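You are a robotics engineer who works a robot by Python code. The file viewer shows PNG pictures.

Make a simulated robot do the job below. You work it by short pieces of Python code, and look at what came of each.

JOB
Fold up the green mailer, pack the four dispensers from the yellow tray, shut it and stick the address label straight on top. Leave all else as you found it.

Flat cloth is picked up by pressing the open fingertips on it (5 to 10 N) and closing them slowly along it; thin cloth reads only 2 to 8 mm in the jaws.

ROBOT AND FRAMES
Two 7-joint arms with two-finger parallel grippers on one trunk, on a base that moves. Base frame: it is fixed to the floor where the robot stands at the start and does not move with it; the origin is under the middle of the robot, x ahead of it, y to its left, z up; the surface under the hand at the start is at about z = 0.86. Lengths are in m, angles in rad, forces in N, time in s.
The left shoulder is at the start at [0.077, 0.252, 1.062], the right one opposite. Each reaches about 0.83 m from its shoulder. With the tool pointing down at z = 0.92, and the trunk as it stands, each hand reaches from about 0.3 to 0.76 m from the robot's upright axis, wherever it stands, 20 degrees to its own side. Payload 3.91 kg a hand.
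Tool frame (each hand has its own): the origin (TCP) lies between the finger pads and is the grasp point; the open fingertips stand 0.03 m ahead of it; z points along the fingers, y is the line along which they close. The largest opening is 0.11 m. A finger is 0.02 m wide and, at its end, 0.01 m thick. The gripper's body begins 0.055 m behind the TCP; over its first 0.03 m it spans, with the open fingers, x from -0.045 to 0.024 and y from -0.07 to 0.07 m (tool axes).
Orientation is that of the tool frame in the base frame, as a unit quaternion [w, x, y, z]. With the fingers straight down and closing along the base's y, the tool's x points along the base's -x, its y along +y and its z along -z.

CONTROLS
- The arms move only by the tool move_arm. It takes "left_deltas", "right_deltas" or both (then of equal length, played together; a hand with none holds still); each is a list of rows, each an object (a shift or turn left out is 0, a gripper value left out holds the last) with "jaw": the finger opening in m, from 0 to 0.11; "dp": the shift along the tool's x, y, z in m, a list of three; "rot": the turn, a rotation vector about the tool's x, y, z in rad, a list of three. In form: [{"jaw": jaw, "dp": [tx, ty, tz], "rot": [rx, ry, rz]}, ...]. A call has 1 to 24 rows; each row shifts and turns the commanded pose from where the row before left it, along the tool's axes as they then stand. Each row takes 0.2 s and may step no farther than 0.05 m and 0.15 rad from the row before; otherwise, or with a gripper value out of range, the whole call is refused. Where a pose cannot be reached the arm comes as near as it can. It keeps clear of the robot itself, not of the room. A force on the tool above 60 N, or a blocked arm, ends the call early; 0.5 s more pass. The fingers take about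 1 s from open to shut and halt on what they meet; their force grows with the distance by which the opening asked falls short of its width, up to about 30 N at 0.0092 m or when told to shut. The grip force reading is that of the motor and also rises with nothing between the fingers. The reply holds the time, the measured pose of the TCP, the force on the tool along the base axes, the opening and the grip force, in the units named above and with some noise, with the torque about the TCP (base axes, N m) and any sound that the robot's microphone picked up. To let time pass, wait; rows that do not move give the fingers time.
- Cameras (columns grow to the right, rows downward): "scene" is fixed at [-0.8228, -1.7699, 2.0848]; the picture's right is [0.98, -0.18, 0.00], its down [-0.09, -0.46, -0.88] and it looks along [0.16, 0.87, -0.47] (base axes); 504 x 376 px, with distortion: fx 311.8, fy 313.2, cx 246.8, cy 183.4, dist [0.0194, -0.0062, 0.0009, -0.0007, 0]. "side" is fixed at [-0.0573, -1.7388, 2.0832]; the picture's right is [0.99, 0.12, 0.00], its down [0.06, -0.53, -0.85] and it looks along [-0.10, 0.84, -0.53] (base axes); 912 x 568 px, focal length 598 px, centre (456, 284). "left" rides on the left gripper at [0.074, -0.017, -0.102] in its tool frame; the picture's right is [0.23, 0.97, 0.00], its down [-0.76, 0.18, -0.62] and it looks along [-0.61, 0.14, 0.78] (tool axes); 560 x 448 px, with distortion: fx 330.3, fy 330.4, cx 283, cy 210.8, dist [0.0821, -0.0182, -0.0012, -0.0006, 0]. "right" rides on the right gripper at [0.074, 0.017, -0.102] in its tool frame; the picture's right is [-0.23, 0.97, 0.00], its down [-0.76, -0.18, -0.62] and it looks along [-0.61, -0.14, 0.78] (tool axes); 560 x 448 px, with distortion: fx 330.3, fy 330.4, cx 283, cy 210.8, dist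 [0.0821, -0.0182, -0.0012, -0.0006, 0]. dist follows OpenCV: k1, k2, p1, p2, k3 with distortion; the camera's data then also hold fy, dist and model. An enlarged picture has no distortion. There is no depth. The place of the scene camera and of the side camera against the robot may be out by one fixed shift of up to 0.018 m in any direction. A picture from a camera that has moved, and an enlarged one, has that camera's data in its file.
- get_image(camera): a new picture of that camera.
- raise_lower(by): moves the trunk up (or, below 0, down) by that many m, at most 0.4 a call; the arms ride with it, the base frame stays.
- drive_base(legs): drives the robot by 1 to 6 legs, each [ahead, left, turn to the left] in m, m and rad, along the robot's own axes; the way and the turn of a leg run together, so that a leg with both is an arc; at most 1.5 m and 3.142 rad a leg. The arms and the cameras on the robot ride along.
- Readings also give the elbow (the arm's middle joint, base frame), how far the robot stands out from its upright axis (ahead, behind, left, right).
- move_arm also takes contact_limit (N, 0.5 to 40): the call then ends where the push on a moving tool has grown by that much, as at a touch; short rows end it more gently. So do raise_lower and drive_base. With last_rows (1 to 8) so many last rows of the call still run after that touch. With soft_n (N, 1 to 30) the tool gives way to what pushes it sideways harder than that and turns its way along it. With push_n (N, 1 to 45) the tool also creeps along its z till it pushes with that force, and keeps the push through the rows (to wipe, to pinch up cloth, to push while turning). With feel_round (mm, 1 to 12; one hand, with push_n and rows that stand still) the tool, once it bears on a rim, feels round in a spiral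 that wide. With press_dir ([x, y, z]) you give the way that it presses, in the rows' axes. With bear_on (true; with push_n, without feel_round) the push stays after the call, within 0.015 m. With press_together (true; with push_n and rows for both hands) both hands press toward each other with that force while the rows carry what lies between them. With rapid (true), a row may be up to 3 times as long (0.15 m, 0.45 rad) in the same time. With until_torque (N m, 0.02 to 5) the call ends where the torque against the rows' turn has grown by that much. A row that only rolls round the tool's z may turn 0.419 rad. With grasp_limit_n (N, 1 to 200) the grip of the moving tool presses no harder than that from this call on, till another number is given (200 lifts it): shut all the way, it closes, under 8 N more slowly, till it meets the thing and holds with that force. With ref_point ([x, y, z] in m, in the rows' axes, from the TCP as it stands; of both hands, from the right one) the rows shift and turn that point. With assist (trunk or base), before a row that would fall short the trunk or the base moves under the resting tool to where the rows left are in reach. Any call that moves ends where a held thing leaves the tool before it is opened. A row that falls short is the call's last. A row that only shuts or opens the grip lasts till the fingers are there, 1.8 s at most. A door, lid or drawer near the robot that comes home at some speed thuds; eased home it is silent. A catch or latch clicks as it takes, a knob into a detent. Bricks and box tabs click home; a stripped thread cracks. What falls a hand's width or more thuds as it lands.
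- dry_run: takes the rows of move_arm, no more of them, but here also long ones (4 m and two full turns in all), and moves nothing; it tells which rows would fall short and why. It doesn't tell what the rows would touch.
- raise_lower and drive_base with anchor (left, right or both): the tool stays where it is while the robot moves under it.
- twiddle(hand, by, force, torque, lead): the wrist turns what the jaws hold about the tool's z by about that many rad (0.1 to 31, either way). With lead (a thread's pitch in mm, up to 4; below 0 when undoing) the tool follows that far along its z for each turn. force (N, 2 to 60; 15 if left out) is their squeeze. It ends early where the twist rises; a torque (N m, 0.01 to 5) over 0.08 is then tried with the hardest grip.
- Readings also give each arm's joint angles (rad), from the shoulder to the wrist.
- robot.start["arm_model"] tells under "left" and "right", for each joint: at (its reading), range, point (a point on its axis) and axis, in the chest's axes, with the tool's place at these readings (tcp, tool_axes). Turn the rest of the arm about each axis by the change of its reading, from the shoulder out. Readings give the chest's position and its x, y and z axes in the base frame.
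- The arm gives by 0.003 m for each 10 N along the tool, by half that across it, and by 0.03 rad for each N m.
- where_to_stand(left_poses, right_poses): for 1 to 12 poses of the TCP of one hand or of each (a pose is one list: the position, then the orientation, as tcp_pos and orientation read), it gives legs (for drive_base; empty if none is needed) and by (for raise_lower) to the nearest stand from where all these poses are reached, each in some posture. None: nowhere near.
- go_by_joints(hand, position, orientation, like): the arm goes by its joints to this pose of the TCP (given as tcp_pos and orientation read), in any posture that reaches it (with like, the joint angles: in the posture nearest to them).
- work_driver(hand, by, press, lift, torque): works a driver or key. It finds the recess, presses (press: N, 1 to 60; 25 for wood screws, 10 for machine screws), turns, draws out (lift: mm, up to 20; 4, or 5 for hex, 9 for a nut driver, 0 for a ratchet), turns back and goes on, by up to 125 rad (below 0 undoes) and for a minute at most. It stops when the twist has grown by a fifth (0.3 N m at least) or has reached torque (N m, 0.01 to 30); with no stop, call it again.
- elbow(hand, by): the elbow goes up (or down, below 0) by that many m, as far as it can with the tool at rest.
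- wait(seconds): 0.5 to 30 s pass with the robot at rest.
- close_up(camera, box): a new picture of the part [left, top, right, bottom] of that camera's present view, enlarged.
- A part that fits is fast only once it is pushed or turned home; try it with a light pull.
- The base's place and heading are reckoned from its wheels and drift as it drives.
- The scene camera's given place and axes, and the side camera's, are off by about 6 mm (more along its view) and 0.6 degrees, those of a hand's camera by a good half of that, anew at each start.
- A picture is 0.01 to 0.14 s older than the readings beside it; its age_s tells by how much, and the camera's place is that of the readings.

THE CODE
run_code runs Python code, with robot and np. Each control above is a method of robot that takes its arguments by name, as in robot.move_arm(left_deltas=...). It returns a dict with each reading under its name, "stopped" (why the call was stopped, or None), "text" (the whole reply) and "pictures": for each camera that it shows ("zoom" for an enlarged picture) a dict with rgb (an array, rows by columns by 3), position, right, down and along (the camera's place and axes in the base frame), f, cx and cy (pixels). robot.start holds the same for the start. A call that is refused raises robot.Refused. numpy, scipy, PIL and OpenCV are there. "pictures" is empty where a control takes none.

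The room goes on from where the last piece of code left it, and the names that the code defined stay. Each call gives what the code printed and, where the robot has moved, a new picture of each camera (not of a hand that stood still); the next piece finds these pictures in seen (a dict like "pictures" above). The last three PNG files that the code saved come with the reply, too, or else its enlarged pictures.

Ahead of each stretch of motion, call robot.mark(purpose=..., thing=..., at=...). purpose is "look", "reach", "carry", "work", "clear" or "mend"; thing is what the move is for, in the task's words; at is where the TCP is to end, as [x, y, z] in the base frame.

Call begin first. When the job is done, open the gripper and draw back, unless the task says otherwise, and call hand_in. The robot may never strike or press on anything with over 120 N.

Request:
begin()

```text
The code runs in /workdir/runs/start0.
time_s: 0.0
left_tcp_pos: [0.4766, 0.1436, 1.0671]
left_orientation: [0.0, 0.0, 1.0, 0.0]
left_wrist_force: [-0.1, 0.1, 0.2]
left_ft_torque: [0.01, 0.0, 0.02]
left_finger_gap: 0.1099
left_gripper_force: 0.1
left_joint angles: [2.29, 0.536, -1.175, 1.738, 1.803, -2.011, 1.285]
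left_elbow: [0.3729, 0.3971, 1.1212]
right_tcp_pos: [0.3595, -0.2371, 1.0902]
right_orientation: [0.0, 0.0, 1.0, 0.0]
right_wrist_force: [-0.3, -0.7, -1.1]
right_ft_torque: [0.03, 0.0, 0.02]
right_finger_gap: 0.1102
right_gripper_force: 0.2
right_joint angles: [0.353, 2.389, 0.703, 2.15, -0.712, 1.407, -2.246]
right_elbow: [0.1553, -0.4659, 1.309]
trunk travel left (down, up): [-0.325, 0.189]
robot x, y, heading: [0.0037, 0.0034, -0.001]
stands out: [0.524, 0.311, 0.473, 0.543]
chest position: [0.0607, -0.0004, 1.0735]
chest axes: [[0.8457, 0.0, -0.5337], [0.0, 1.0, 0.0], [0.5337, 0.0, 0.8457]]
at 0 s; pictures: scene, right, left, side
```

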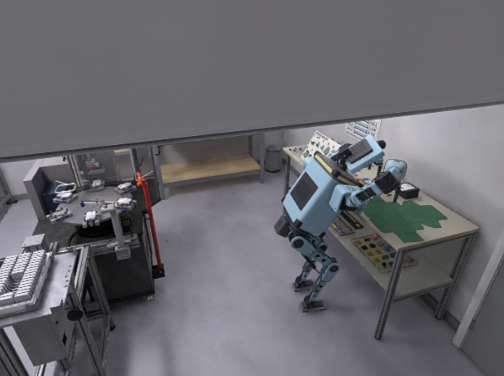

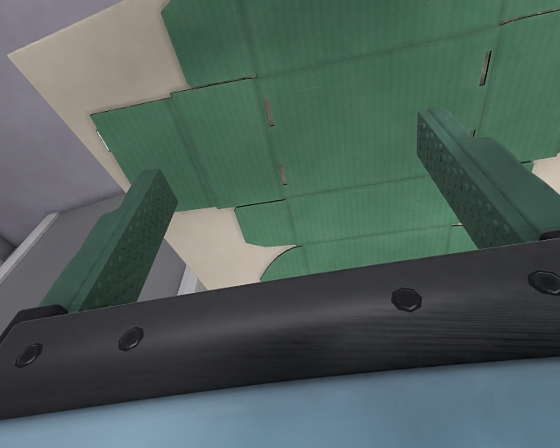

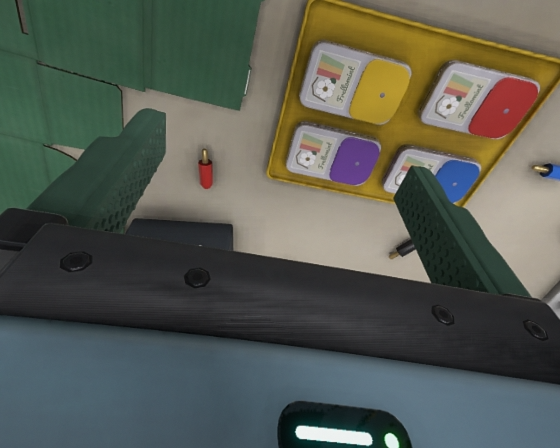

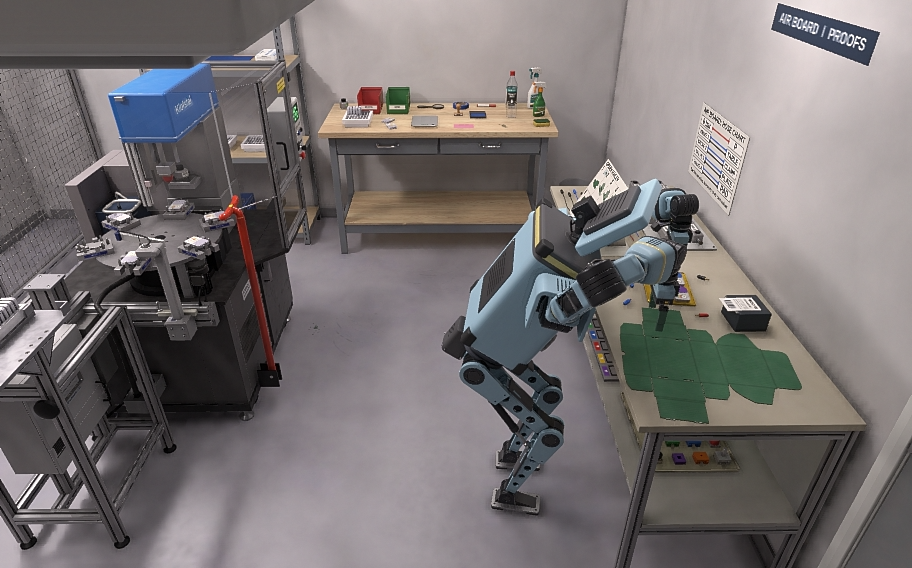

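```python
print(robot.start.keys())
for k,v in robot.start['pictures'].items():
    print(k,{a:(b if a!='rgb' else b.shape) for a,b in v.items()})
r=robot.close_up(camera='side',box=[600,270,830,440])
print(r['text'])
r2=robot.close_up(camera='side',box=[560,140,760,320])
r3=robot.close_up(camera='scene',box=[340,160,480,260])
print(robot.start['arm_model'])
```

```text
dict_keys(['stopped', 'text', 'time_s', 'left_tcp_pos', 'left_orientation', 'left_wrist_force', 'left_ft_torque', 'left_finger_gap', 'left_gripper_force', 'left_joint angles', 'left_elbow', 'right_tcp_pos', 'right_orientation', 'right_wrist_force', 'right_ft_torque', 'right_finger_gap', 'right_gripper_force', 'right_joint angles', 'right_elbow', 'trunk travel left (down, up)', 'robot x, y, heading', 'stands out', 'chest position', 'chest axes', 'pictures', 'arm_model'])
scene {'position': array([-0.8228, -1.7699,  2.0848]), 'right': array([ 0.9829, -0.1843,  0.    ]), 'down': array([-0.0861, -0.459 , -0.8842]), 'along': array([ 0.1629,  0.8691, -0.467 ]), 'f': 311.8, 'cx': 246.8, 'cy': 183.4, 'fy': 313.2, 'dist': array([ 0.0194, -0.0062,  0.0009, -0.0007,  0.    ]), 'model': 'radial', 'age_s': 0.096, 'rgb': (376, 504, 3)}
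right {'position': array([ 0.2869, -0.2224,  1.1913]), 'right': array([ 0.2258,  0.9742, -0.0013]), 'down': array([ 0.7621, -0.1759,  0.6232]), 'along': array([ 0.6069, -0.1417, -0.782 ]), 'f': 330.3, 'cx': 283.0, 'cy': 210.8, 'fy': 330.4, 'dist': array([ 0.0821, -0.0182, -0.0012, -0.0006,  0.    ]), 'model': 'radial', 'age_s': 0.037, 'rgb': (448, 560, 3)}
left {'position': array([0.4053, 0.1262, 1.1694]), 'right': array([-2.278e-01,  9.737e-01, -2.000e-04]), 'down': array([0.7619, 0.1784, 0.6225]), 'along': array([ 0.6062,  0.1418, -0.7826]), 'f': 330.3, 'cx': 283.0, 'cy': 210.8, 'fy': 330.4, 'dist': array([ 0.0821, -0.0182, -0.0012, -0.0006,  0.    ]), 'model': 'radial', 'age_s': 0.039, 'rgb': (448, 560, 3)}
side {'position': array([-0.0573, -1.7388,  2.0832]), 'right': array([0.9931, 0.1177, 0.    ]), 'down': array([ 0.0627, -0.529 , -0.8463]), 'along': array([-0.0996,  0.8405, -0.5327]), 'f': 598.3, 'cx': 456.0, 'cy': 284.0, 'age_s': 0.082, 'rgb': (568, 912, 3)}
3.34 times; it has an f, cx and cy of its own
{'left': {'at': [2.29057, 0.53599, -1.17496, 1.7387, 1.80345, -2.0101, 1.28386], 'range': [[-1.15192, 2.96706], [-0.40143, 2.56563], [-2.56563, 2.56563], [0.03491, 2.51327], [-2.86234, 2.86234], [-2.00713, 2.00713], [-3.00197, 3.00197]], 'point': [[0.02, 0.182, 0.0], [0.02, 0.252, 0.0], [0.0846, 0.303, 0.0566], [0.2382, 0.3982, 0.2066], [0.2569, 0.324, 0.2753], [0.2549, 0.1428, 0.3792], [0.2843, 0.1428, 0.3327]], 'axis': [[0.0, -1.0, 0.0], [-0.6592, 0.0, 0.752], [-0.6465, -0.5107, -0.5667], [0.7563, -0.3315, -0.5641], [0.0093, 0.8675, -0.4974], [-0.8109, -0.2845, -0.5114], [-0.5335, 0.0004, 0.8458]], 'slides': [False, False, False, False, False, False, False], 'tcp': [0.3563, 0.1427, 0.2185], 'tool_axes': [[-0.8458, -0.0015, -0.5335], [-0.001, 1.0, -0.0011], [0.5335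, -0.0004, -0.8458]]}, 'right': {'at': [0.35186, 2.38901, 0.70389, 2.15094, -0.71279, 1.40639, -2.24676], 'range': [[-1.15192, 2.96706], [-0.40143, 2.56563], [-2.56563, 2.56563], [0.03491, 2.51327], [-2.86234, 2.86234], [-2.00713, 2.00713], [-3.00197, 3.00197]], 'point': [[0.02, -0.182, 0.0], [0.02, -0.252, 0.0], [-0.0051, -0.3202, 0.0684], [-0.0468, -0.4653, 0.2484], [0.016, -0.399, 0.2955], [0.1432, -0.2382, 0.3355], [0.1725, -0.2382, 0.2891]], 'axis': [[0.0, -1.0, 0.0], [-0.9387, 0.0, -0.3447], [-0.2516, -0.6835, 0.6852], [-0.7872, 0.5564, 0.266], [0.6089, 0.7698, 0.1915], [-0.6598, 0.6254, -0.4166], [0.5342, 0.0004, -0.8454]], 'slides': [False, False, False, False, False, False, False], 'tcp': [0.2446, -0.2381, 0.1749], 'tool_axes': [[-0.8454, -0.0003, -0.5342], [-0.0005, 1.0, 0.0002], [0.5342, 0.0004, -0.8454]]}}
at 0 s; pictures: 002_zoom.png, 003_zoom.png, 004_zoom.png
```

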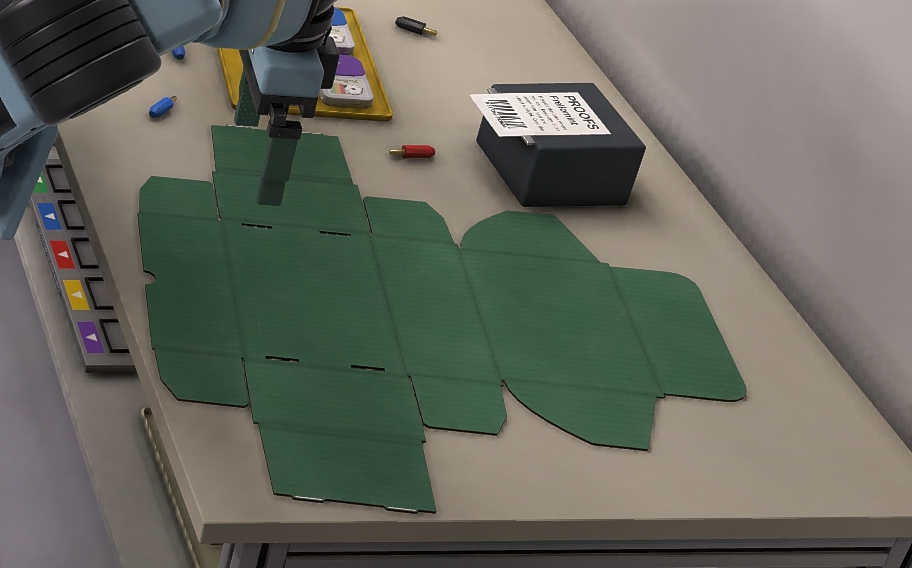

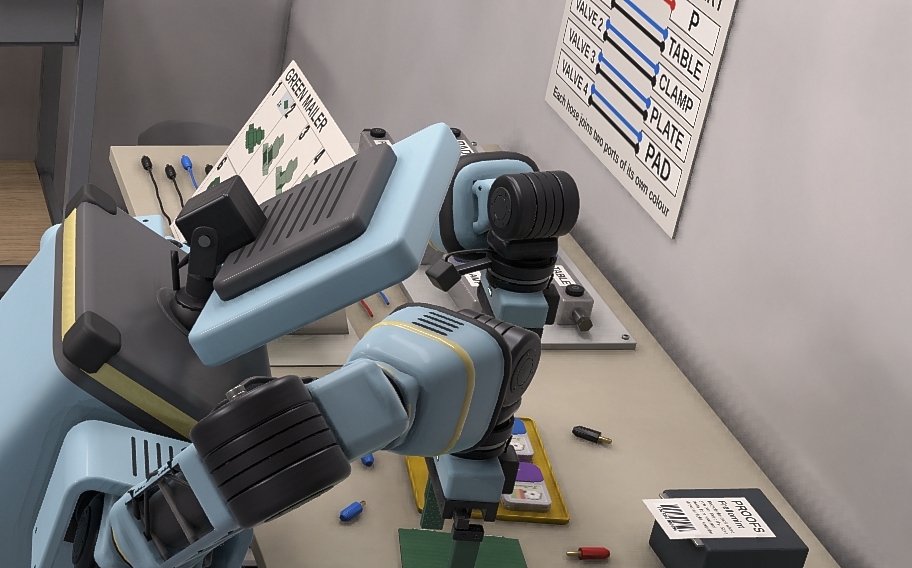

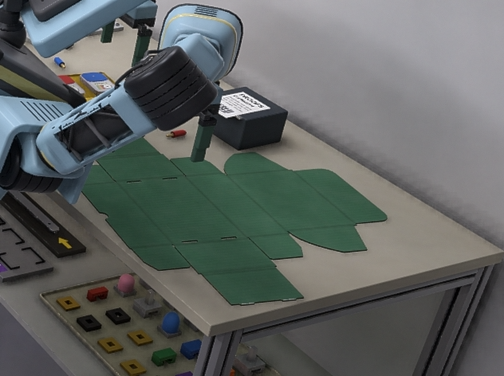

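```python
r=robot.close_up(camera='side',box=[580,150,650,220])
r2=robot.close_up(camera='scene',box=[290,120,360,175])
r3=robot.close_up(camera='side',box=[700,280,790,340])
```

```text
at 0 s; pictures: 005_zoom.png, 006_zoom.png, 007_zoom.png
```

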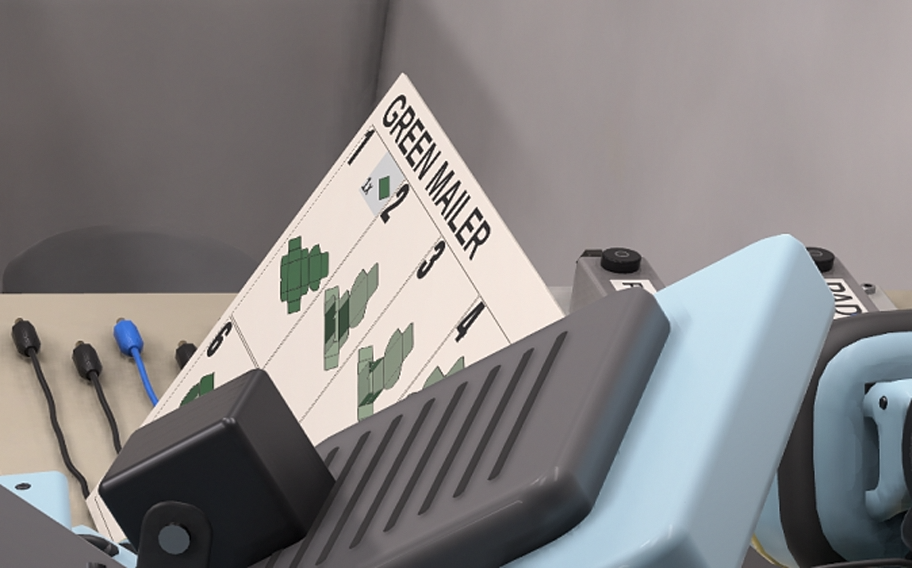

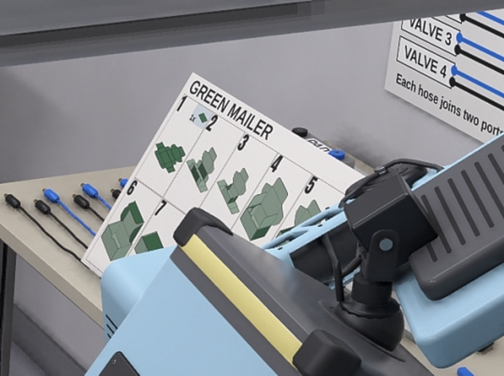

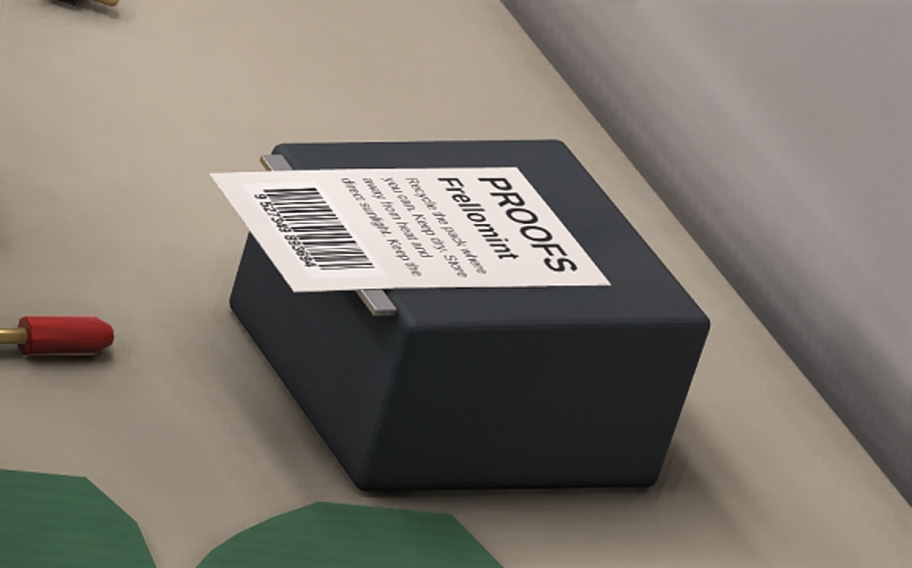

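```python
r2=robot.close_up(camera='scene',box=[300,128,345,162])
r=robot.close_up(camera='right',box=[60,0,340,224])
r=robot.close_up(camera='right',box=[280,0,560,224])
```

```text
at 0 s; pictures: 008_zoom.png, 009_zoom.png, 010_zoom.png
```

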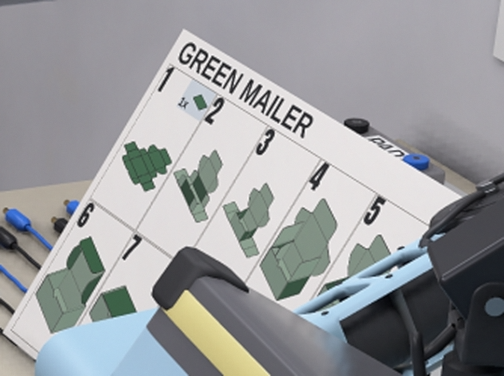

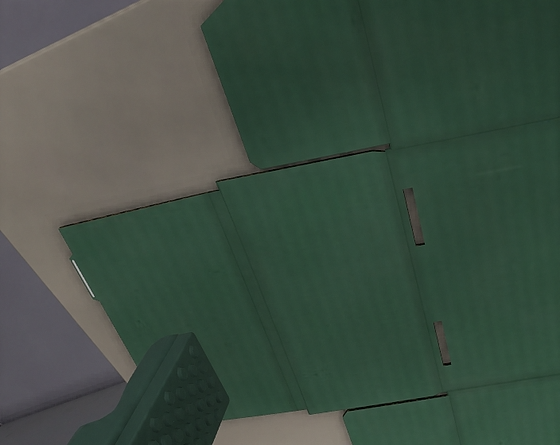

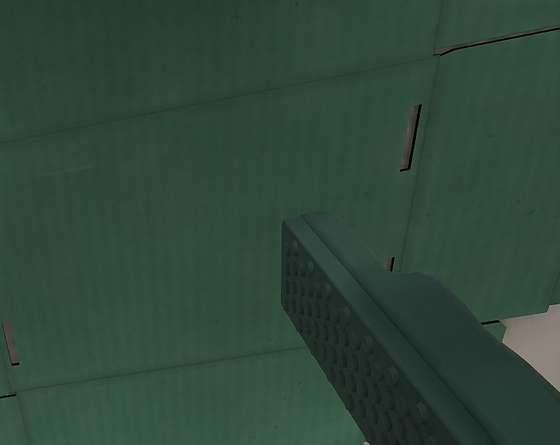

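```python
import cv2, numpy as np
from PIL import Image, ImageDraw
from scipy.spatial.transform import Rotation as Rot
np.set_printoptions(precision=4,suppress=True,linewidth=160)
def proj(pic,P):
    P=np.asarray(P,float); d=P-pic['position']
    x=d@pic['right'];y=d@pic['down'];z=d@pic['along']
    xn=x/z;yn=y/z
    if pic.get('dist') is not None:
        k1,k2,p1,p2,k3=pic['dist'];r2=xn*xn+yn*yn
        bad=r2>1.8
        g=1+k1*r2+k2*r2*r2+k3*r2**3
        xn,yn=xn*g+2*p1*xn*yn+p2*(r2+2*xn*xn), yn*g+p1*(r2+2*yn*yn)+2*p2*xn*yn
        xn=np.where(bad,1e3,xn)
    u=pic['f']*xn+pic['cx'];v=pic.get('fy',pic['f'])*yn+pic['cy']
    u=np.where(z>0,u,-1e4)
    return np.stack([u,v],-1)
def ray(pic,u,v):
    K=np.array([[pic['f'],0,pic['cx']],[0,pic.get('fy',pic['f']),pic['cy']],[0,0,1]])
    D=pic.get('dist'); D=np.zeros(5) if D is None else np.array(D,float)
    n=cv2.undistortPoints(np.array([[[u,v]]],float),K,D)[0,0]
    d=n[0]*pic['right']+n[1]*pic['down']+pic['along']
    return d/np.linalg.norm(d)
def hit(pic,u,v,z):
    d=ray(pic,u,v);return pic['position']+d*(z-pic['position'][2])/d[2]
def tri(obs):
    A=np.zeros((3,3));b=np.zeros(3)
    for pic,u,v in obs:
        d=ray(pic,u,v);M=np.eye(3)-np.outer(d,d);A+=M;b+=M@pic['position']
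    p=np.linalg.solve(A,b)
    return p,[np.linalg.norm(np.cross(p-pic['position'],ray(pic,u,v))) for pic,u,v in obs]
def ortho(pic,z,xr,yr,s=1500,grid=0.05,name=None,gain=1.0):
    # picture up = +x, picture left = +y
    xs=np.arange(xr[1],xr[0],-1/s);ys=np.arange(yr[1],yr[0],-1/s)
    X,Y=np.meshgrid(xs,ys,indexing='ij')
    uv=proj(pic,np.stack([X,Y,np.full_like(X,z)],-1)).astype(np.float32)
    im=cv2.remap(np.ascontiguousarray(pic['rgb']),uv[...,0],uv[...,1],cv2.INTER_CUBIC)
    im=np.clip(im.astype(float)*gain,0,255).astype(np.uint8)
    I=Image.fromarray(im);d=ImageDraw.Draw(I,'RGBA')
    if grid:
        for x in np.arange(np.ceil(xr[0]/grid)*grid,xr[1],grid):
            r=(xr[1]-x)*s;d.line([(0,r),(I.width,r)],fill=(255,255,0,60));d.text((2,r),'%.2f'%x,fill=(255,255,0,255))
        for y in np.arange(np.ceil(yr[0]/grid)*grid,yr[1],grid):
            c=(yr[1]-y)*s;d.line([(c,0),(c,I.height)],fill=(255,255,0,60));d.text((c+2,2),'%.2f'%y,fill=(255,255,0,255))
    if name: I.save(name)
    return I
S0=robot.start['pictures']
zs=robot.close_up(camera='side',box=[600,270,830,440])['pictures']['zoom']
ortho(zs,0.862,(0.2,0.85),(-0.55,0.25),s=1300,name='a.png',gain=1.3)
ortho(S0['right'],0.862,(0.2,0.85),(-0.55,0.25),s=1300,name='b.png',gain=1.5)
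ortho(S0['left'],0.862,(0.2,0.85),(-0.3,0.5),s=1300,name='c.png',gain=1.5)
```

```text
at 0 s; pictures: a.png, b.png, c.png
```

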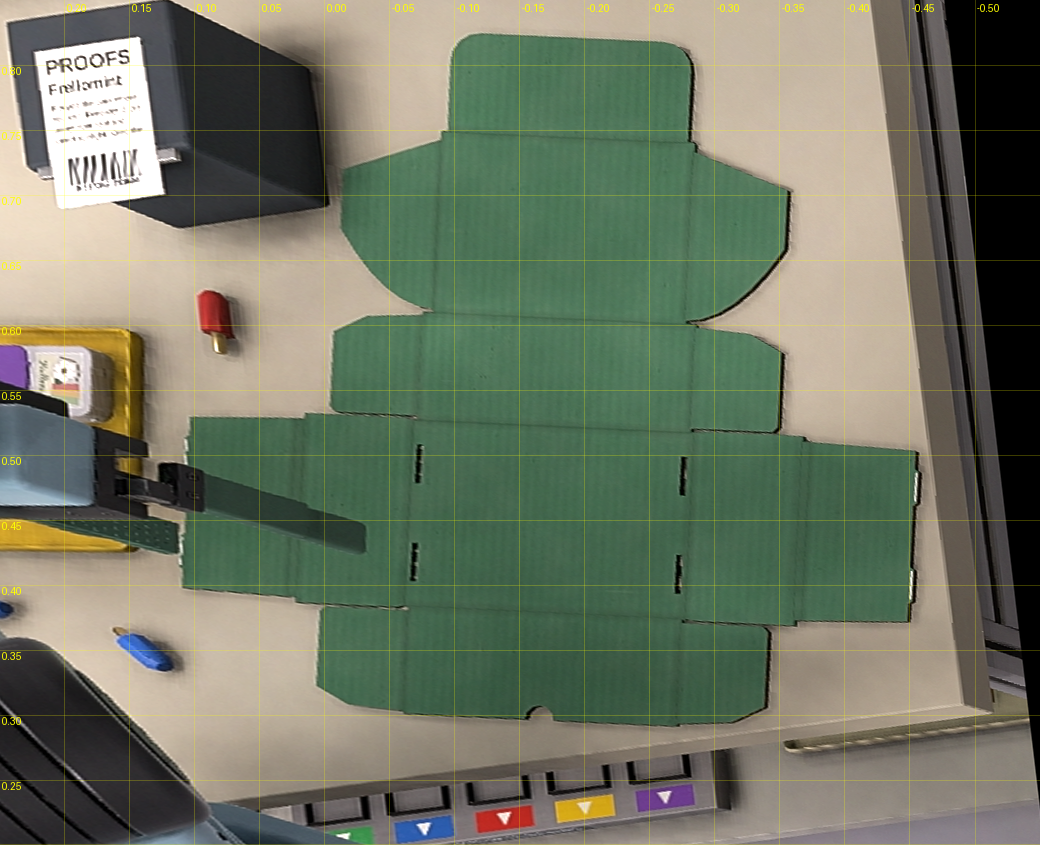

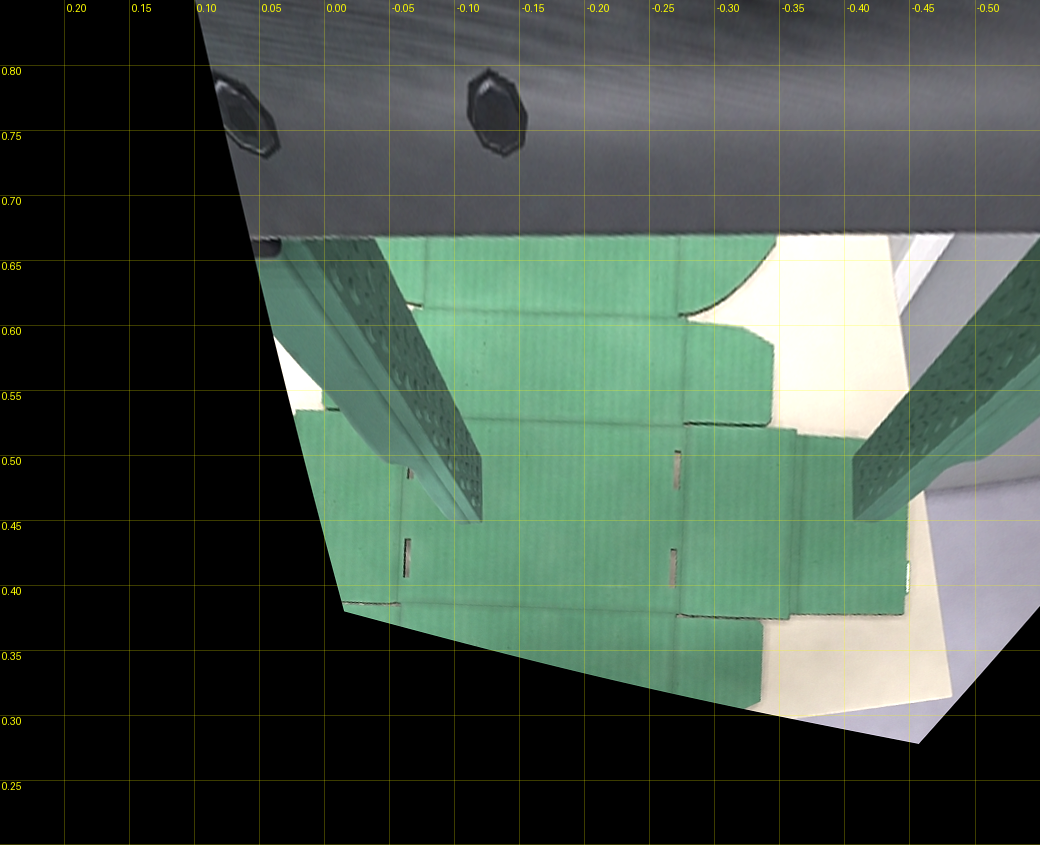

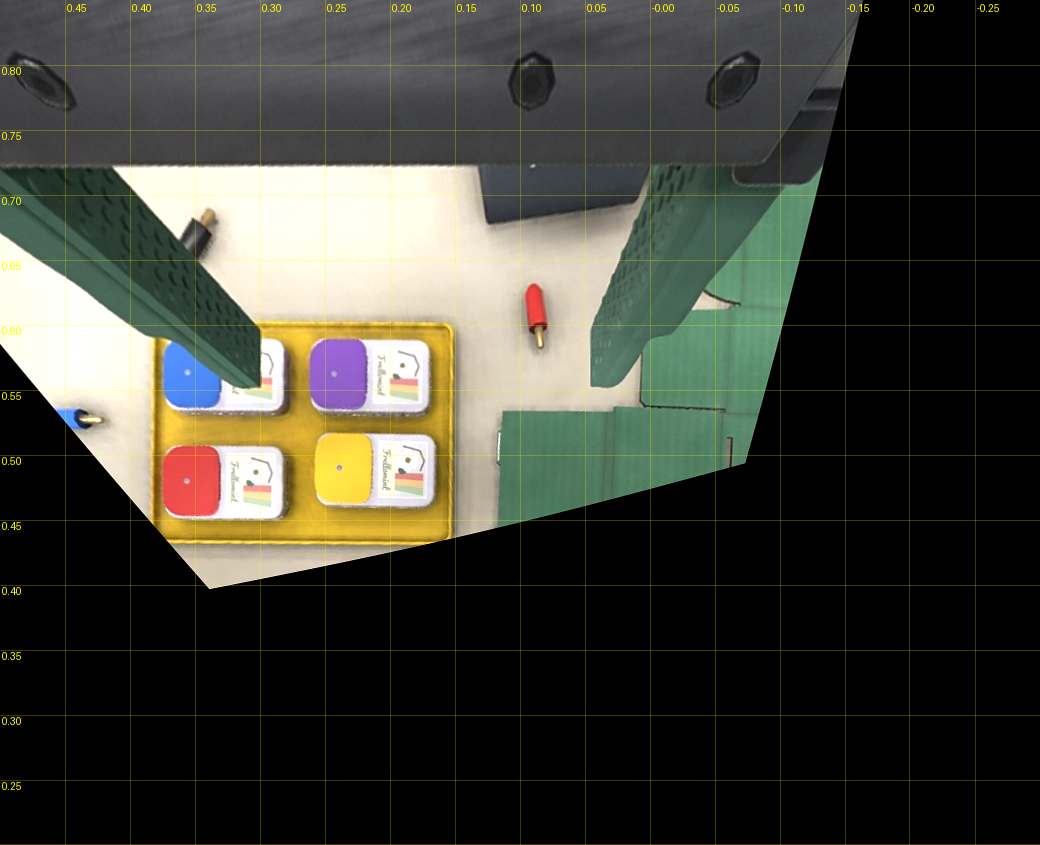

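```python
za=robot.close_up(camera='side',box=[615,360,725,430])['pictures']['zoom']
zb=robot.close_up(camera='side',box=[700,350,810,420])['pictures']['zoom']
zc=robot.close_up(camera='side',box=[615,295,725,365])['pictures']['zoom']
```

```text
at 0 s; pictures: 012_zoom.png, 013_zoom.png, 014_zoom.png
```

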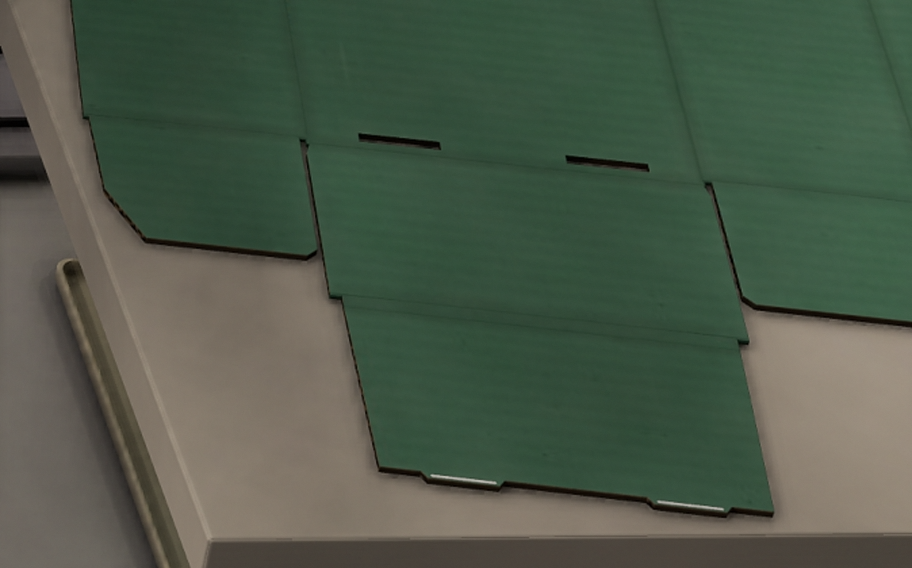

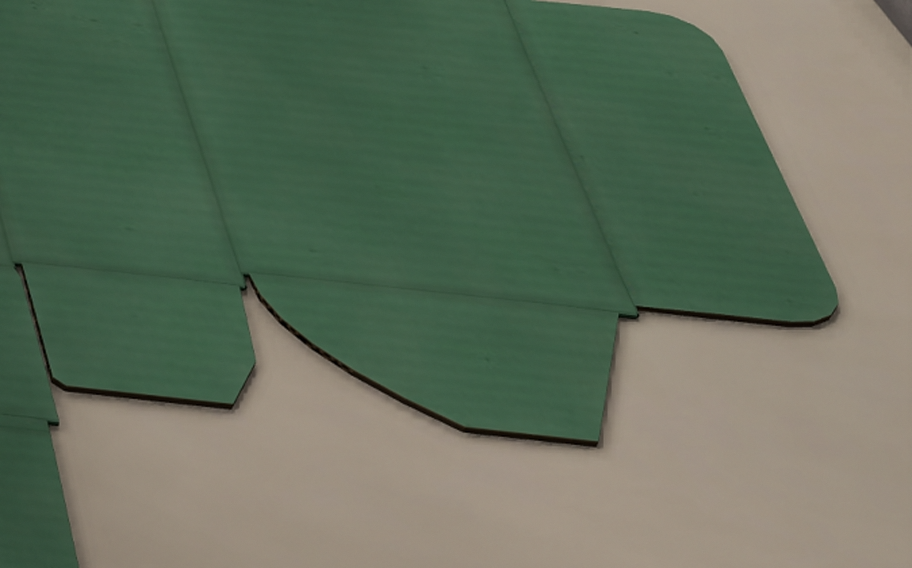

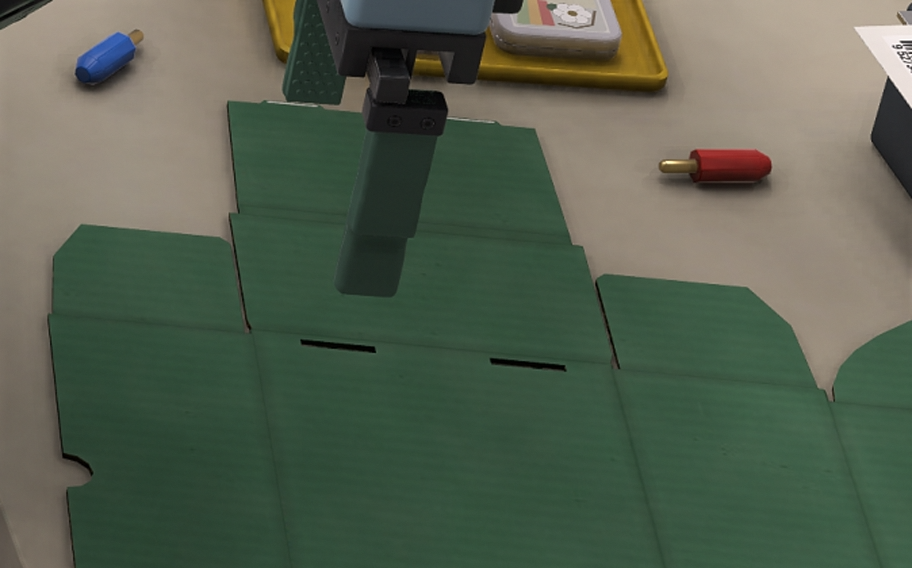

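```python
Z=0.863
pts={
 'FR crease corner':(za,304,142),'BR crease corner':(za,708,184),
 'slotR1a':(za,359,136),'slotR1b':(za,440,145),'slotR2a':(za,566,158),'slotR2b':(za,648,167),
 'outerR front top':(za,329,294),'outerR back top':(za,748,340),'innerR f start':(za,342,297),'innerR b start':(za,738,341),
 'innerR f end':(za,379,466),'innerR b end':(za,773,511),'tabR1a':(za,428,478),'tabR1b':(za,497,485),'tabR2a':(za,654,503),'tabR2b':(za,727,511),
 'frontwall topR':(za,83,116),'earFR tip low':(za,310,255),'earFR tip hi':(za,146,238),'earFR chamf':(za,104,190),
 'BR2':(zb,20,265),'backwall topR':(zb,243,287),'lid hingeR':(zb,247,275),'dustR a':(zb,464,427),'dustR b':(zb,598,440),'dustR c':(zb,619,315),'lid frontR':(zb,638,315),'tuckR start':(zb,637,307),'tuck end':(zb,838,305),
 'earBR low':(zb,66,387),'earBR hi':(zb,232,403),
 'FL crease corner':(zc,250,330),'BL crease corner':(zc,617,368),'frontwall topL':(zc,49,315),'slotL1a':(zc,301,342),'slotL1b':(zc,375,349),'slotL2a':(zc,490,361),'slotL2b':(zc,565,368),
 'outerL f top':(zc,230,213),'outerL b top':(zc,583,247),'innerL f end':(zc,228,101),'innerL b end':(zc,535,129),'earFL tip hi':(zc,82,225),'earFL tip low':(zc,224,238),'backwall topL':(zc,825,390),'lid hingeL':(zc,833,402),
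 'notch a':(zc,63,455),'notch b':(zc,68,489)}
W={k:hit(p,u,v,Z) for k,(p,u,v) in pts.items()}
c=(W['FR crease corner']+W['BR crease corner']+W['FL crease corner']+W['BL crease corner'])/4
d=W['innerL f end']+W['innerL b end']-W['innerR f end']-W['innerR b end']
yaw=np.arctan2(-d[0],d[1]);print(c,np.degrees(yaw))
Rb=Rot.from_euler('z',yaw).as_matrix()
for k in W: print('%-20s'%k,W[k][:2],np.round(1000*(Rb.T@(W[k]-c))[:2],1))
z1=robot.close_up(camera='right',box=[60,0,340,224])['pictures']['zoom']
z2=robot.close_up(camera='right',box=[280,0,560,224])['pictures']['zoom']
for n,p,u,v in [('FR',z1,389,149),('BR',z1,448,394),('FL',z2,437,53),('slotR1a',z1,408,188),('slotR1b',z1,420,245),('slotR2a',z1,438,322),('slotR2b',z1,447,365),('slotL1a',z2,417,104),('slotL1b',z2,406,170),('innerR f end',z1,60,227),('outerR f top',z1,217,181)]:
    print(n,hit(p,u,v,Z))
```

```text
[ 0.4512 -0.1742  0.863 ] -2.732001019554567
FR crease corner     [ 0.3727 -0.2777] [ -73.5 -107.1]
BR crease corner     [ 0.519  -0.2841] [  73.  -106.6]
slotR1a              [ 0.3939 -0.2718] [ -52.6 -100.2]
slotR1b              [ 0.4235 -0.2734] [ -23.  -100.4]
slotR2a              [ 0.4692 -0.2754] [  22.8 -100.2]
slotR2b              [ 0.4988 -0.277 ] [  52.4 -100.4]
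outerR front top     [ 0.3687 -0.3619] [ -73.4 -191.4]
outerR back top      [ 0.5144 -0.3687] [  72.4 -191.2]
innerR f start       [ 0.3732 -0.3629] [ -69.  -192.2]
innerR b start       [ 0.5107 -0.3696] [  68.8 -192.4]
innerR f end         [ 0.3721 -0.4487] [ -65.9 -278. ]
innerR b end         [ 0.5033 -0.4548] [  65.4 -277.8]
tabR1a               [ 0.388  -0.4527] [ -49.9 -281.2]
tabR1b               [ 0.4112 -0.4533] [ -26.7 -280.7]
tabR2a               [ 0.4634 -0.4557] [  25.6 -280.6]
tabR2b               [ 0.4875 -0.4567] [  49.8 -280.4]
frontwall topR       [ 0.2915 -0.2723] [-154.8 -105.6]
earFR tip low        [ 0.3651 -0.3414] [ -78.  -171.1]
earFR tip hi         [ 0.3065 -0.3392] [-136.6 -171.7]
earFR chamf          [ 0.2943 -0.3141] [-150.  -147.2]
BR2                  [ 0.5197 -0.284 ] [  73.6 -106.4]
backwall topR        [ 0.5992 -0.2868] [ 153.2 -105.4]
lid hingeR           [ 0.6025 -0.2797] [156.1 -98.2]
dustR a              [ 0.6583 -0.3546] [ 215.4 -170.3]
dustR b              [ 0.7038 -0.3559] [ 261.  -169.4]
dustR c              [ 0.733  -0.2863] [286.8 -98.6]
lid frontR           [ 0.74   -0.2855] [293.8 -97.4]
tuckR start          [ 0.7411 -0.281 ] [294.6 -92.9]
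tuck end             [ 0.8153 -0.2711] [368.3 -79.4]
earBR low            [ 0.5213 -0.35  ] [  78.4 -172.3]
earBR hi             [ 0.5789 -0.3516] [ 136.  -171.1]
FL crease corner     [ 0.3836 -0.0631] [-72.8 107.7]
BL crease corner     [ 0.5294 -0.0718] [ 73.3 106. ]
frontwall topL       [ 0.302  -0.0624] [-154.4  104.5]
slotL1a              [ 0.4034 -0.0691] [-52.8 102.7]
slotL1b              [ 0.4329 -0.0703] [-23.2 102.9]
slotL2a              [ 0.4785 -0.0731] [ 22.5 102.3]
slotL2b              [ 0.5082 -0.0743] [ 52.2 102.5]
outerL f top         [0.3873 0.0208] [-73.1 191.7]
outerL b top         [0.5328 0.0132] [ 72.6 191.1]
innerL f end         [0.3987 0.1077] [-65.9 279.1]
innerL b end         [0.5298 0.1013] [ 65.4 279. ]
earFL tip hi         [0.3232 0.0044] [-136.4  172.3]
earFL tip low        [0.3822 0.0019] [-77.4 172.6]
backwall topL        [ 0.6106 -0.0769] [154.6 104.8]
lid hingeL           [ 0.6119 -0.0848] [156.2  97. ]
notch a              [ 0.2971 -0.1566] [-154.8   10.2]
notch b              [ 0.2966 -0.1783] [-154.2  -11.5]
FR [ 0.3781 -0.27    0.863 ]
BR [ 0.5241 -0.2747  0.863 ]
FL [ 0.3858 -0.0563  0.863 ]
slotR1a [ 0.3979 -0.2661  0.863 ]
slotR1b [ 0.4279 -0.2677  0.863 ]
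slotR2a [ 0.4743 -0.2691  0.863 ]
slotR2b [ 0.5035 -0.2706  0.863 ]
slotL1a [ 0.4057 -0.0619  0.863 ]
slotL1b [ 0.4358 -0.063   0.863 ]
innerR f end [ 0.3774 -0.4429  0.863 ]
outerR f top [ 0.3738 -0.3554  0.863 ]
at 0 s; pictures: 015_zoom.png, 016_zoom.png
```

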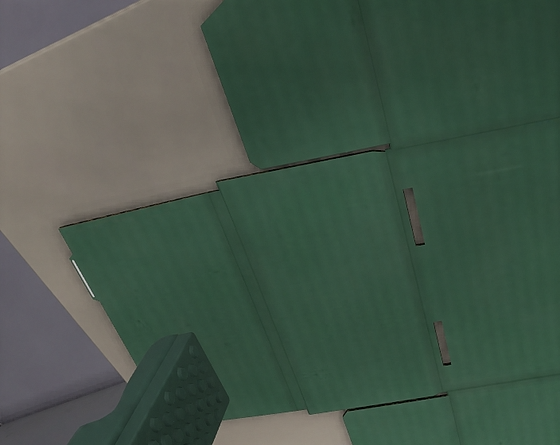

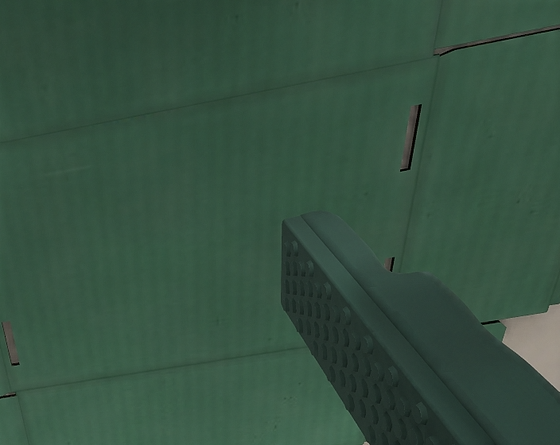

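```python
r=robot.close_up(camera='right',box=[400,90,520,186])
r=robot.close_up(camera='left',box=[60,90,220,218])
r=robot.close_up(camera='side',box=[630,265,700,340])
pr=S0['right']
for u,v in [(9,54),(80,25),(145,0),(50,110),(85,155),(200,283)]: print('table edge',hit(pr,u,v,0.86))
for u,v in [(210,540),(100,290),(20,80),(911,535)]: print('table edge side',hit(za,u,v,0.86))
import inspect
print([m for m in dir(robot) if not m.startswith('_')])
print(robot.start['text'])
```

```text
table edge [ 0.3145 -0.4808  0.86  ]
table edge [ 0.3063 -0.4062  0.86  ]
table edge [ 0.301  -0.3434  0.86  ]
table edge [ 0.3663 -0.4804  0.86  ]
table edge [ 0.4184 -0.4776  0.86  ]
table edge [ 0.6537 -0.4389  0.86  ]
table edge side [ 0.3096 -0.4885  0.86  ]
table edge side [ 0.2872 -0.3661  0.86  ]
table edge side [ 0.2708 -0.2502  0.86  ]
table edge side [ 0.549  -0.4578  0.86  ]
['Refused', 'start']
time_s: 0.0
left_tcp_pos: [0.4766, 0.1436, 1.0671]
left_orientation: [0.0, 0.0, 1.0, 0.0]
left_wrist_force: [-0.1, 0.1, 0.2]
left_ft_torque: [0.01, 0.0, 0.02]
left_finger_gap: 0.1099
left_gripper_force: 0.1
left_joint angles: [2.29, 0.536, -1.175, 1.738, 1.803, -2.011, 1.285]
left_elbow: [0.3729, 0.3971, 1.1212]
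right_tcp_pos: [0.3595, -0.2371, 1.0902]
right_orientation: [0.0, 0.0, 1.0, 0.0]
right_wrist_force: [-0.3, -0.7, -1.1]
right_ft_torque: [0.03, 0.0, 0.02]
right_finger_gap: 0.1102
right_gripper_force: 0.2
right_joint angles: [0.353, 2.389, 0.703, 2.15, -0.712, 1.407, -2.246]
right_elbow: [0.1553, -0.4659, 1.309]
trunk travel left (down, up): [-0.325, 0.189]
robot x, y, heading: [0.0037, 0.0034, -0.001]
stands out: [0.524, 0.311, 0.473, 0.543]
chest position: [0.0607, -0.0004, 1.0735]
chest axes: [[0.8457, 0.0, -0.5337], [0.0, 1.0, 0.0], [0.5337, 0.0, 0.8457]]
at 0 s; pictures: 017_zoom.png, 018_zoom.png, 019_zoom.png
```

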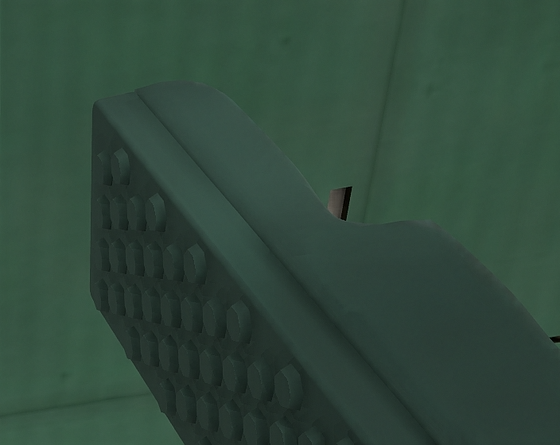

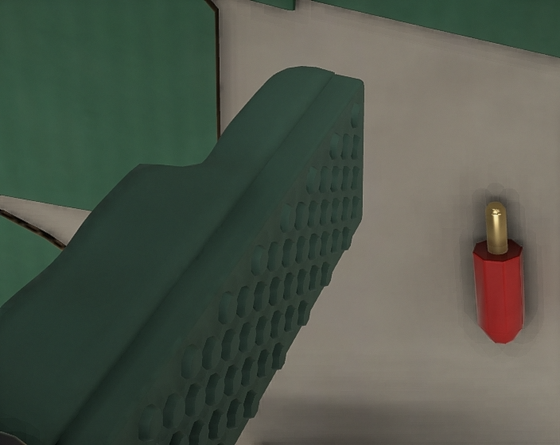

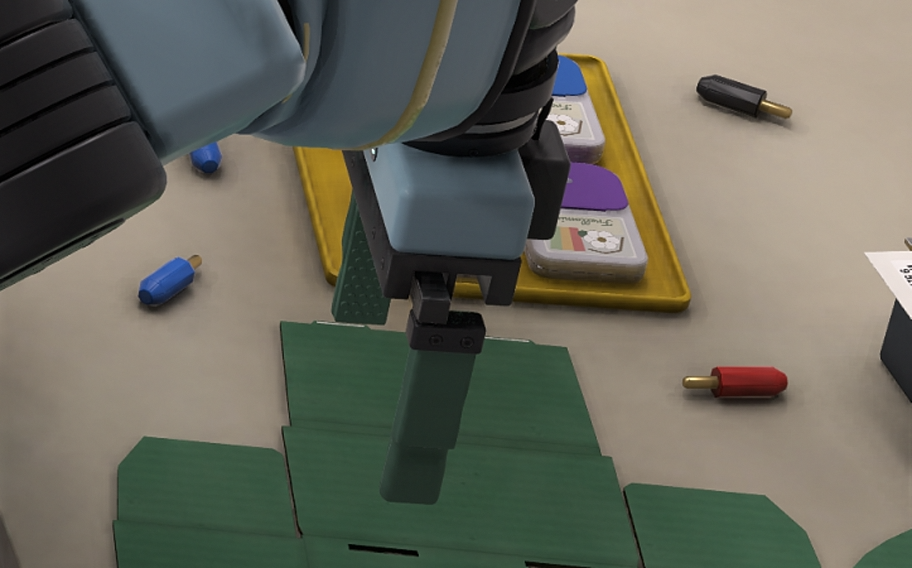

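```python
AM=robot.start['arm_model']
from scipy.optimize import least_squares
def rodr(a,t):
    return Rot.from_rotvec(np.asarray(a)/np.linalg.norm(a)*t).as_matrix()
def fk_chest(h,q):
    m=AM[h];R=np.eye(3);t=np.zeros(3);pts=[]
    for i in range(7):
        p=np.array(m['point'][i]);Ri=rodr(m['axis'][i],q[i]-m['at'][i])
        pts.append(R@p+t)
        t=R@(p-Ri@p)+t;R=R@Ri
    return R@np.array(m['tcp'])+t, R@np.array(m['tool_axes']).T, pts
CH=dict(p=np.array(robot.start['chest position']),R=np.array(robot.start['chest axes']).T)
def fk(h,q,ch=None):
    ch=ch or CH
    p,R,pts=fk_chest(h,q)
    return ch['p']+ch['R']@p, ch['R']@R, [ch['p']+ch['R']@a for a in pts]
for h in('left','right'):
    p,R,pts=fk(h,robot.start[h+'_joint angles']);print(p,R.round(3),np.array(pts))
ortho(zs,0.86,(0.2,0.45),(-0.52,0.05),s=2000,name='a.png',gain=1.3)
ortho(S0['right'],0.86,(0.25,0.7),(-0.52,-0.2),s=2000,name='b.png',gain=1.3)
```

```text
[0.4788 0.1425 1.0679] [[-1.    -0.003 -0.001]
 [-0.003  1.     0.   ]
 [ 0.001  0.    -1.   ]] [[0.0776 0.1816 1.0628]
 [0.0776 0.2516 1.0628]
 [0.1625 0.3026 1.0762]
 [0.3724 0.3978 1.1209]
 [0.425  0.3236 1.169 ]
 [0.479  0.1425 1.2579]
 [0.479  0.1425 1.2029]]
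[ 0.361  -0.2387  1.0912] [[-1.     0.002  0.001]
 [ 0.002  1.     0.001]
 [-0.001  0.001 -1.   ]] [[ 0.0776 -0.1824  1.0628]
 [ 0.0776 -0.2524  1.0628]
 [ 0.0928 -0.3206  1.1341]
 [ 0.1534 -0.4657  1.3086]
 [ 0.2317 -0.3995  1.315 ]
 [ 0.3609 -0.2389  1.2812]
 [ 0.3609 -0.2388  1.2263]]
at 0 s; pictures: a.png, b.png
```

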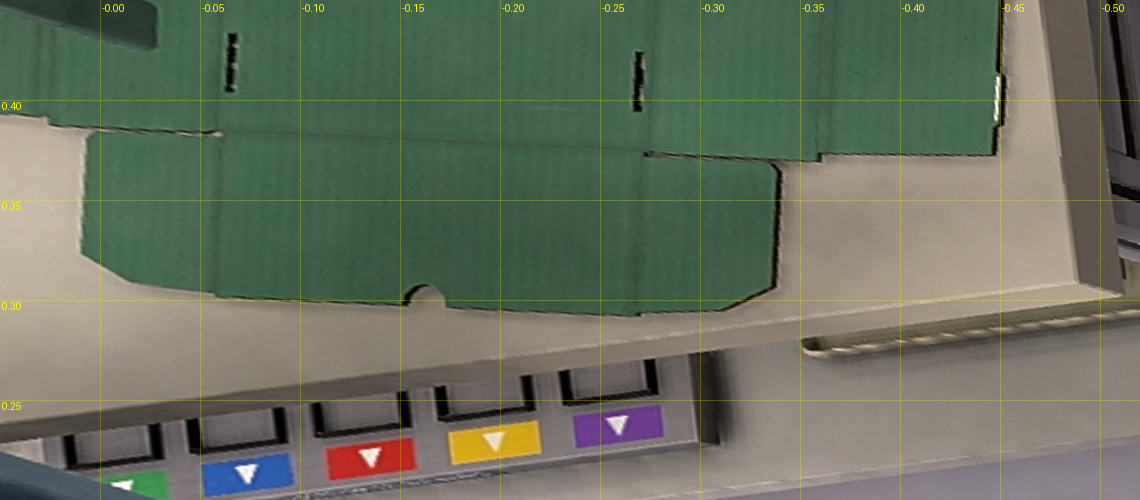

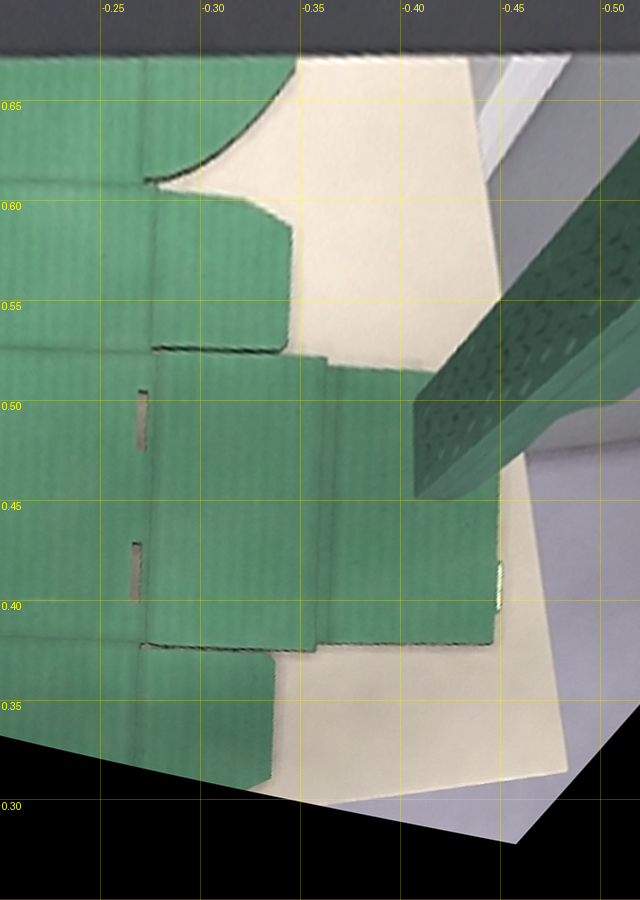

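```python
from scipy.spatial.transform import Slerp
from scipy.interpolate import PchipInterpolator
D=np.radians
def nrm(v): v=np.asarray(v,float);return v/np.linalg.norm(v)
def ori(z,xh):
    z=nrm(z);x=np.asarray(xh,float);x=nrm(x-z*(x@z));return np.stack([x,np.cross(z,x),z],1)
def q2R(q): return Rot.from_quat([q[1],q[2],q[3],q[0]]).as_matrix()
def R2q(R): q=Rot.from_matrix(R).as_quat();return [q[3],q[0],q[1],q[2]]
LAST={'r':robot.start}
def meas(h,r=None):
    r=r or LAST['r'];return np.array(r[h+'_tcp_pos']),q2R(r[h+'_orientation'])
def torows(start,poses):
    p,R=start;rows=[]
    for P in poses:
        row={'dp':[float(a) for a in R.T@(P[0]-p)],'rot':[float(a) for a in Rot.from_matrix(R.T@P[1]).as_rotvec()]}
        if len(P)>2 and P[2] is not None: row['jaw']=float(np.clip(P[2],0,0.11))
        rows.append(row);p,R=P[0],P[1]
    return rows
class Box:
    def __init__(s,c,yaw): s.c=np.array(c,float);s.yaw=yaw;s.R=Rot.from_euler('z',yaw).as_matrix()
    def P(s,u,v,z): return s.c+s.R@np.array([u,v,z])/1000
    def O(s,z,xh): return s.R@ori(z,xh)
    def inv(s,p): return 1000*(s.R.T@(np.asarray(p)-s.c))
def dry(L=None,R=None,off=np.zeros(3)):
    kw={}
    if L: kw['left_deltas']=torows(meas('left'),[(P[0]-off,)+tuple(P[1:]) for P in L])
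    if R: kw['right_deltas']=torows(meas('right'),[(P[0]-off,)+tuple(P[1:]) for P in R])
    try:
        r=robot.dry_run(**kw);return r['text']
    except robot.Refused as e: return 'REFUSED '+str(e)
def tip2tcp(p,R,y=0,x=0,z=0.03): return p-R@np.array([x,y,z])
B1=Box([0.416,-0.216,0.86],D(-2.1))
s=np.sin;co=np.cos
OL=B1.O([0,-s(D(20)),-co(D(20))],[0,1,0])
Lh=(tip2tcp(B1.P(42,60,3),OL),OL)
def Rf(u,z,a,w=0.05,v=-60):
    O=B1.O([s(D(a)),0,-co(D(a))],[0,-1,0]);return (tip2tcp(B1.P(u,v,z),O,y=w/2),O)
Lup=(Lh[0]+[0,0,0.08],OL)
for off in ([-0.06,-0.2,0],[-0.09,-0.2,0],[-0.12,-0.2,0]):
    print(off,dry([Lup,Lh,Lh,Lh,Lh],[Rf(-170,60,25),Rf(-150,-25,25),Rf(-135,35,25),Rf(-76,45,0),Rf(-45,48,0)],np.array(off)))
```

```text
[-0.06, -0.2, 0] right hand would fall short: row 1, 2, 3, 4, 5 (row 1: joint 2 at its end (1 is at the shoulder); short by 0.069 m and 0.506 rad; another posture of the arm reaches the last pose; with assist the robot looks for a place from which the rows are in reach)
[-0.09, -0.2, 0] right hand would fall short: row 1, 2, 3, 4, 5 (row 1: joint 2 at its end (1 is at the shoulder); short by 0.064 m and 0.471 rad; another posture of the arm reaches the last pose; with assist the robot looks for a place from which the rows are in reach)
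[-0.12, -0.2, 0] right hand would fall short: row 1, 2, 3, 4, 5 (row 1: joint 2 at its end (1 is at the shoulder); short by 0.06 m and 0.419 rad; another posture of the arm reaches the last pose; with assist the robot looks for a place from which the rows are in reach)
at 0 s; pictures: scene, side
```

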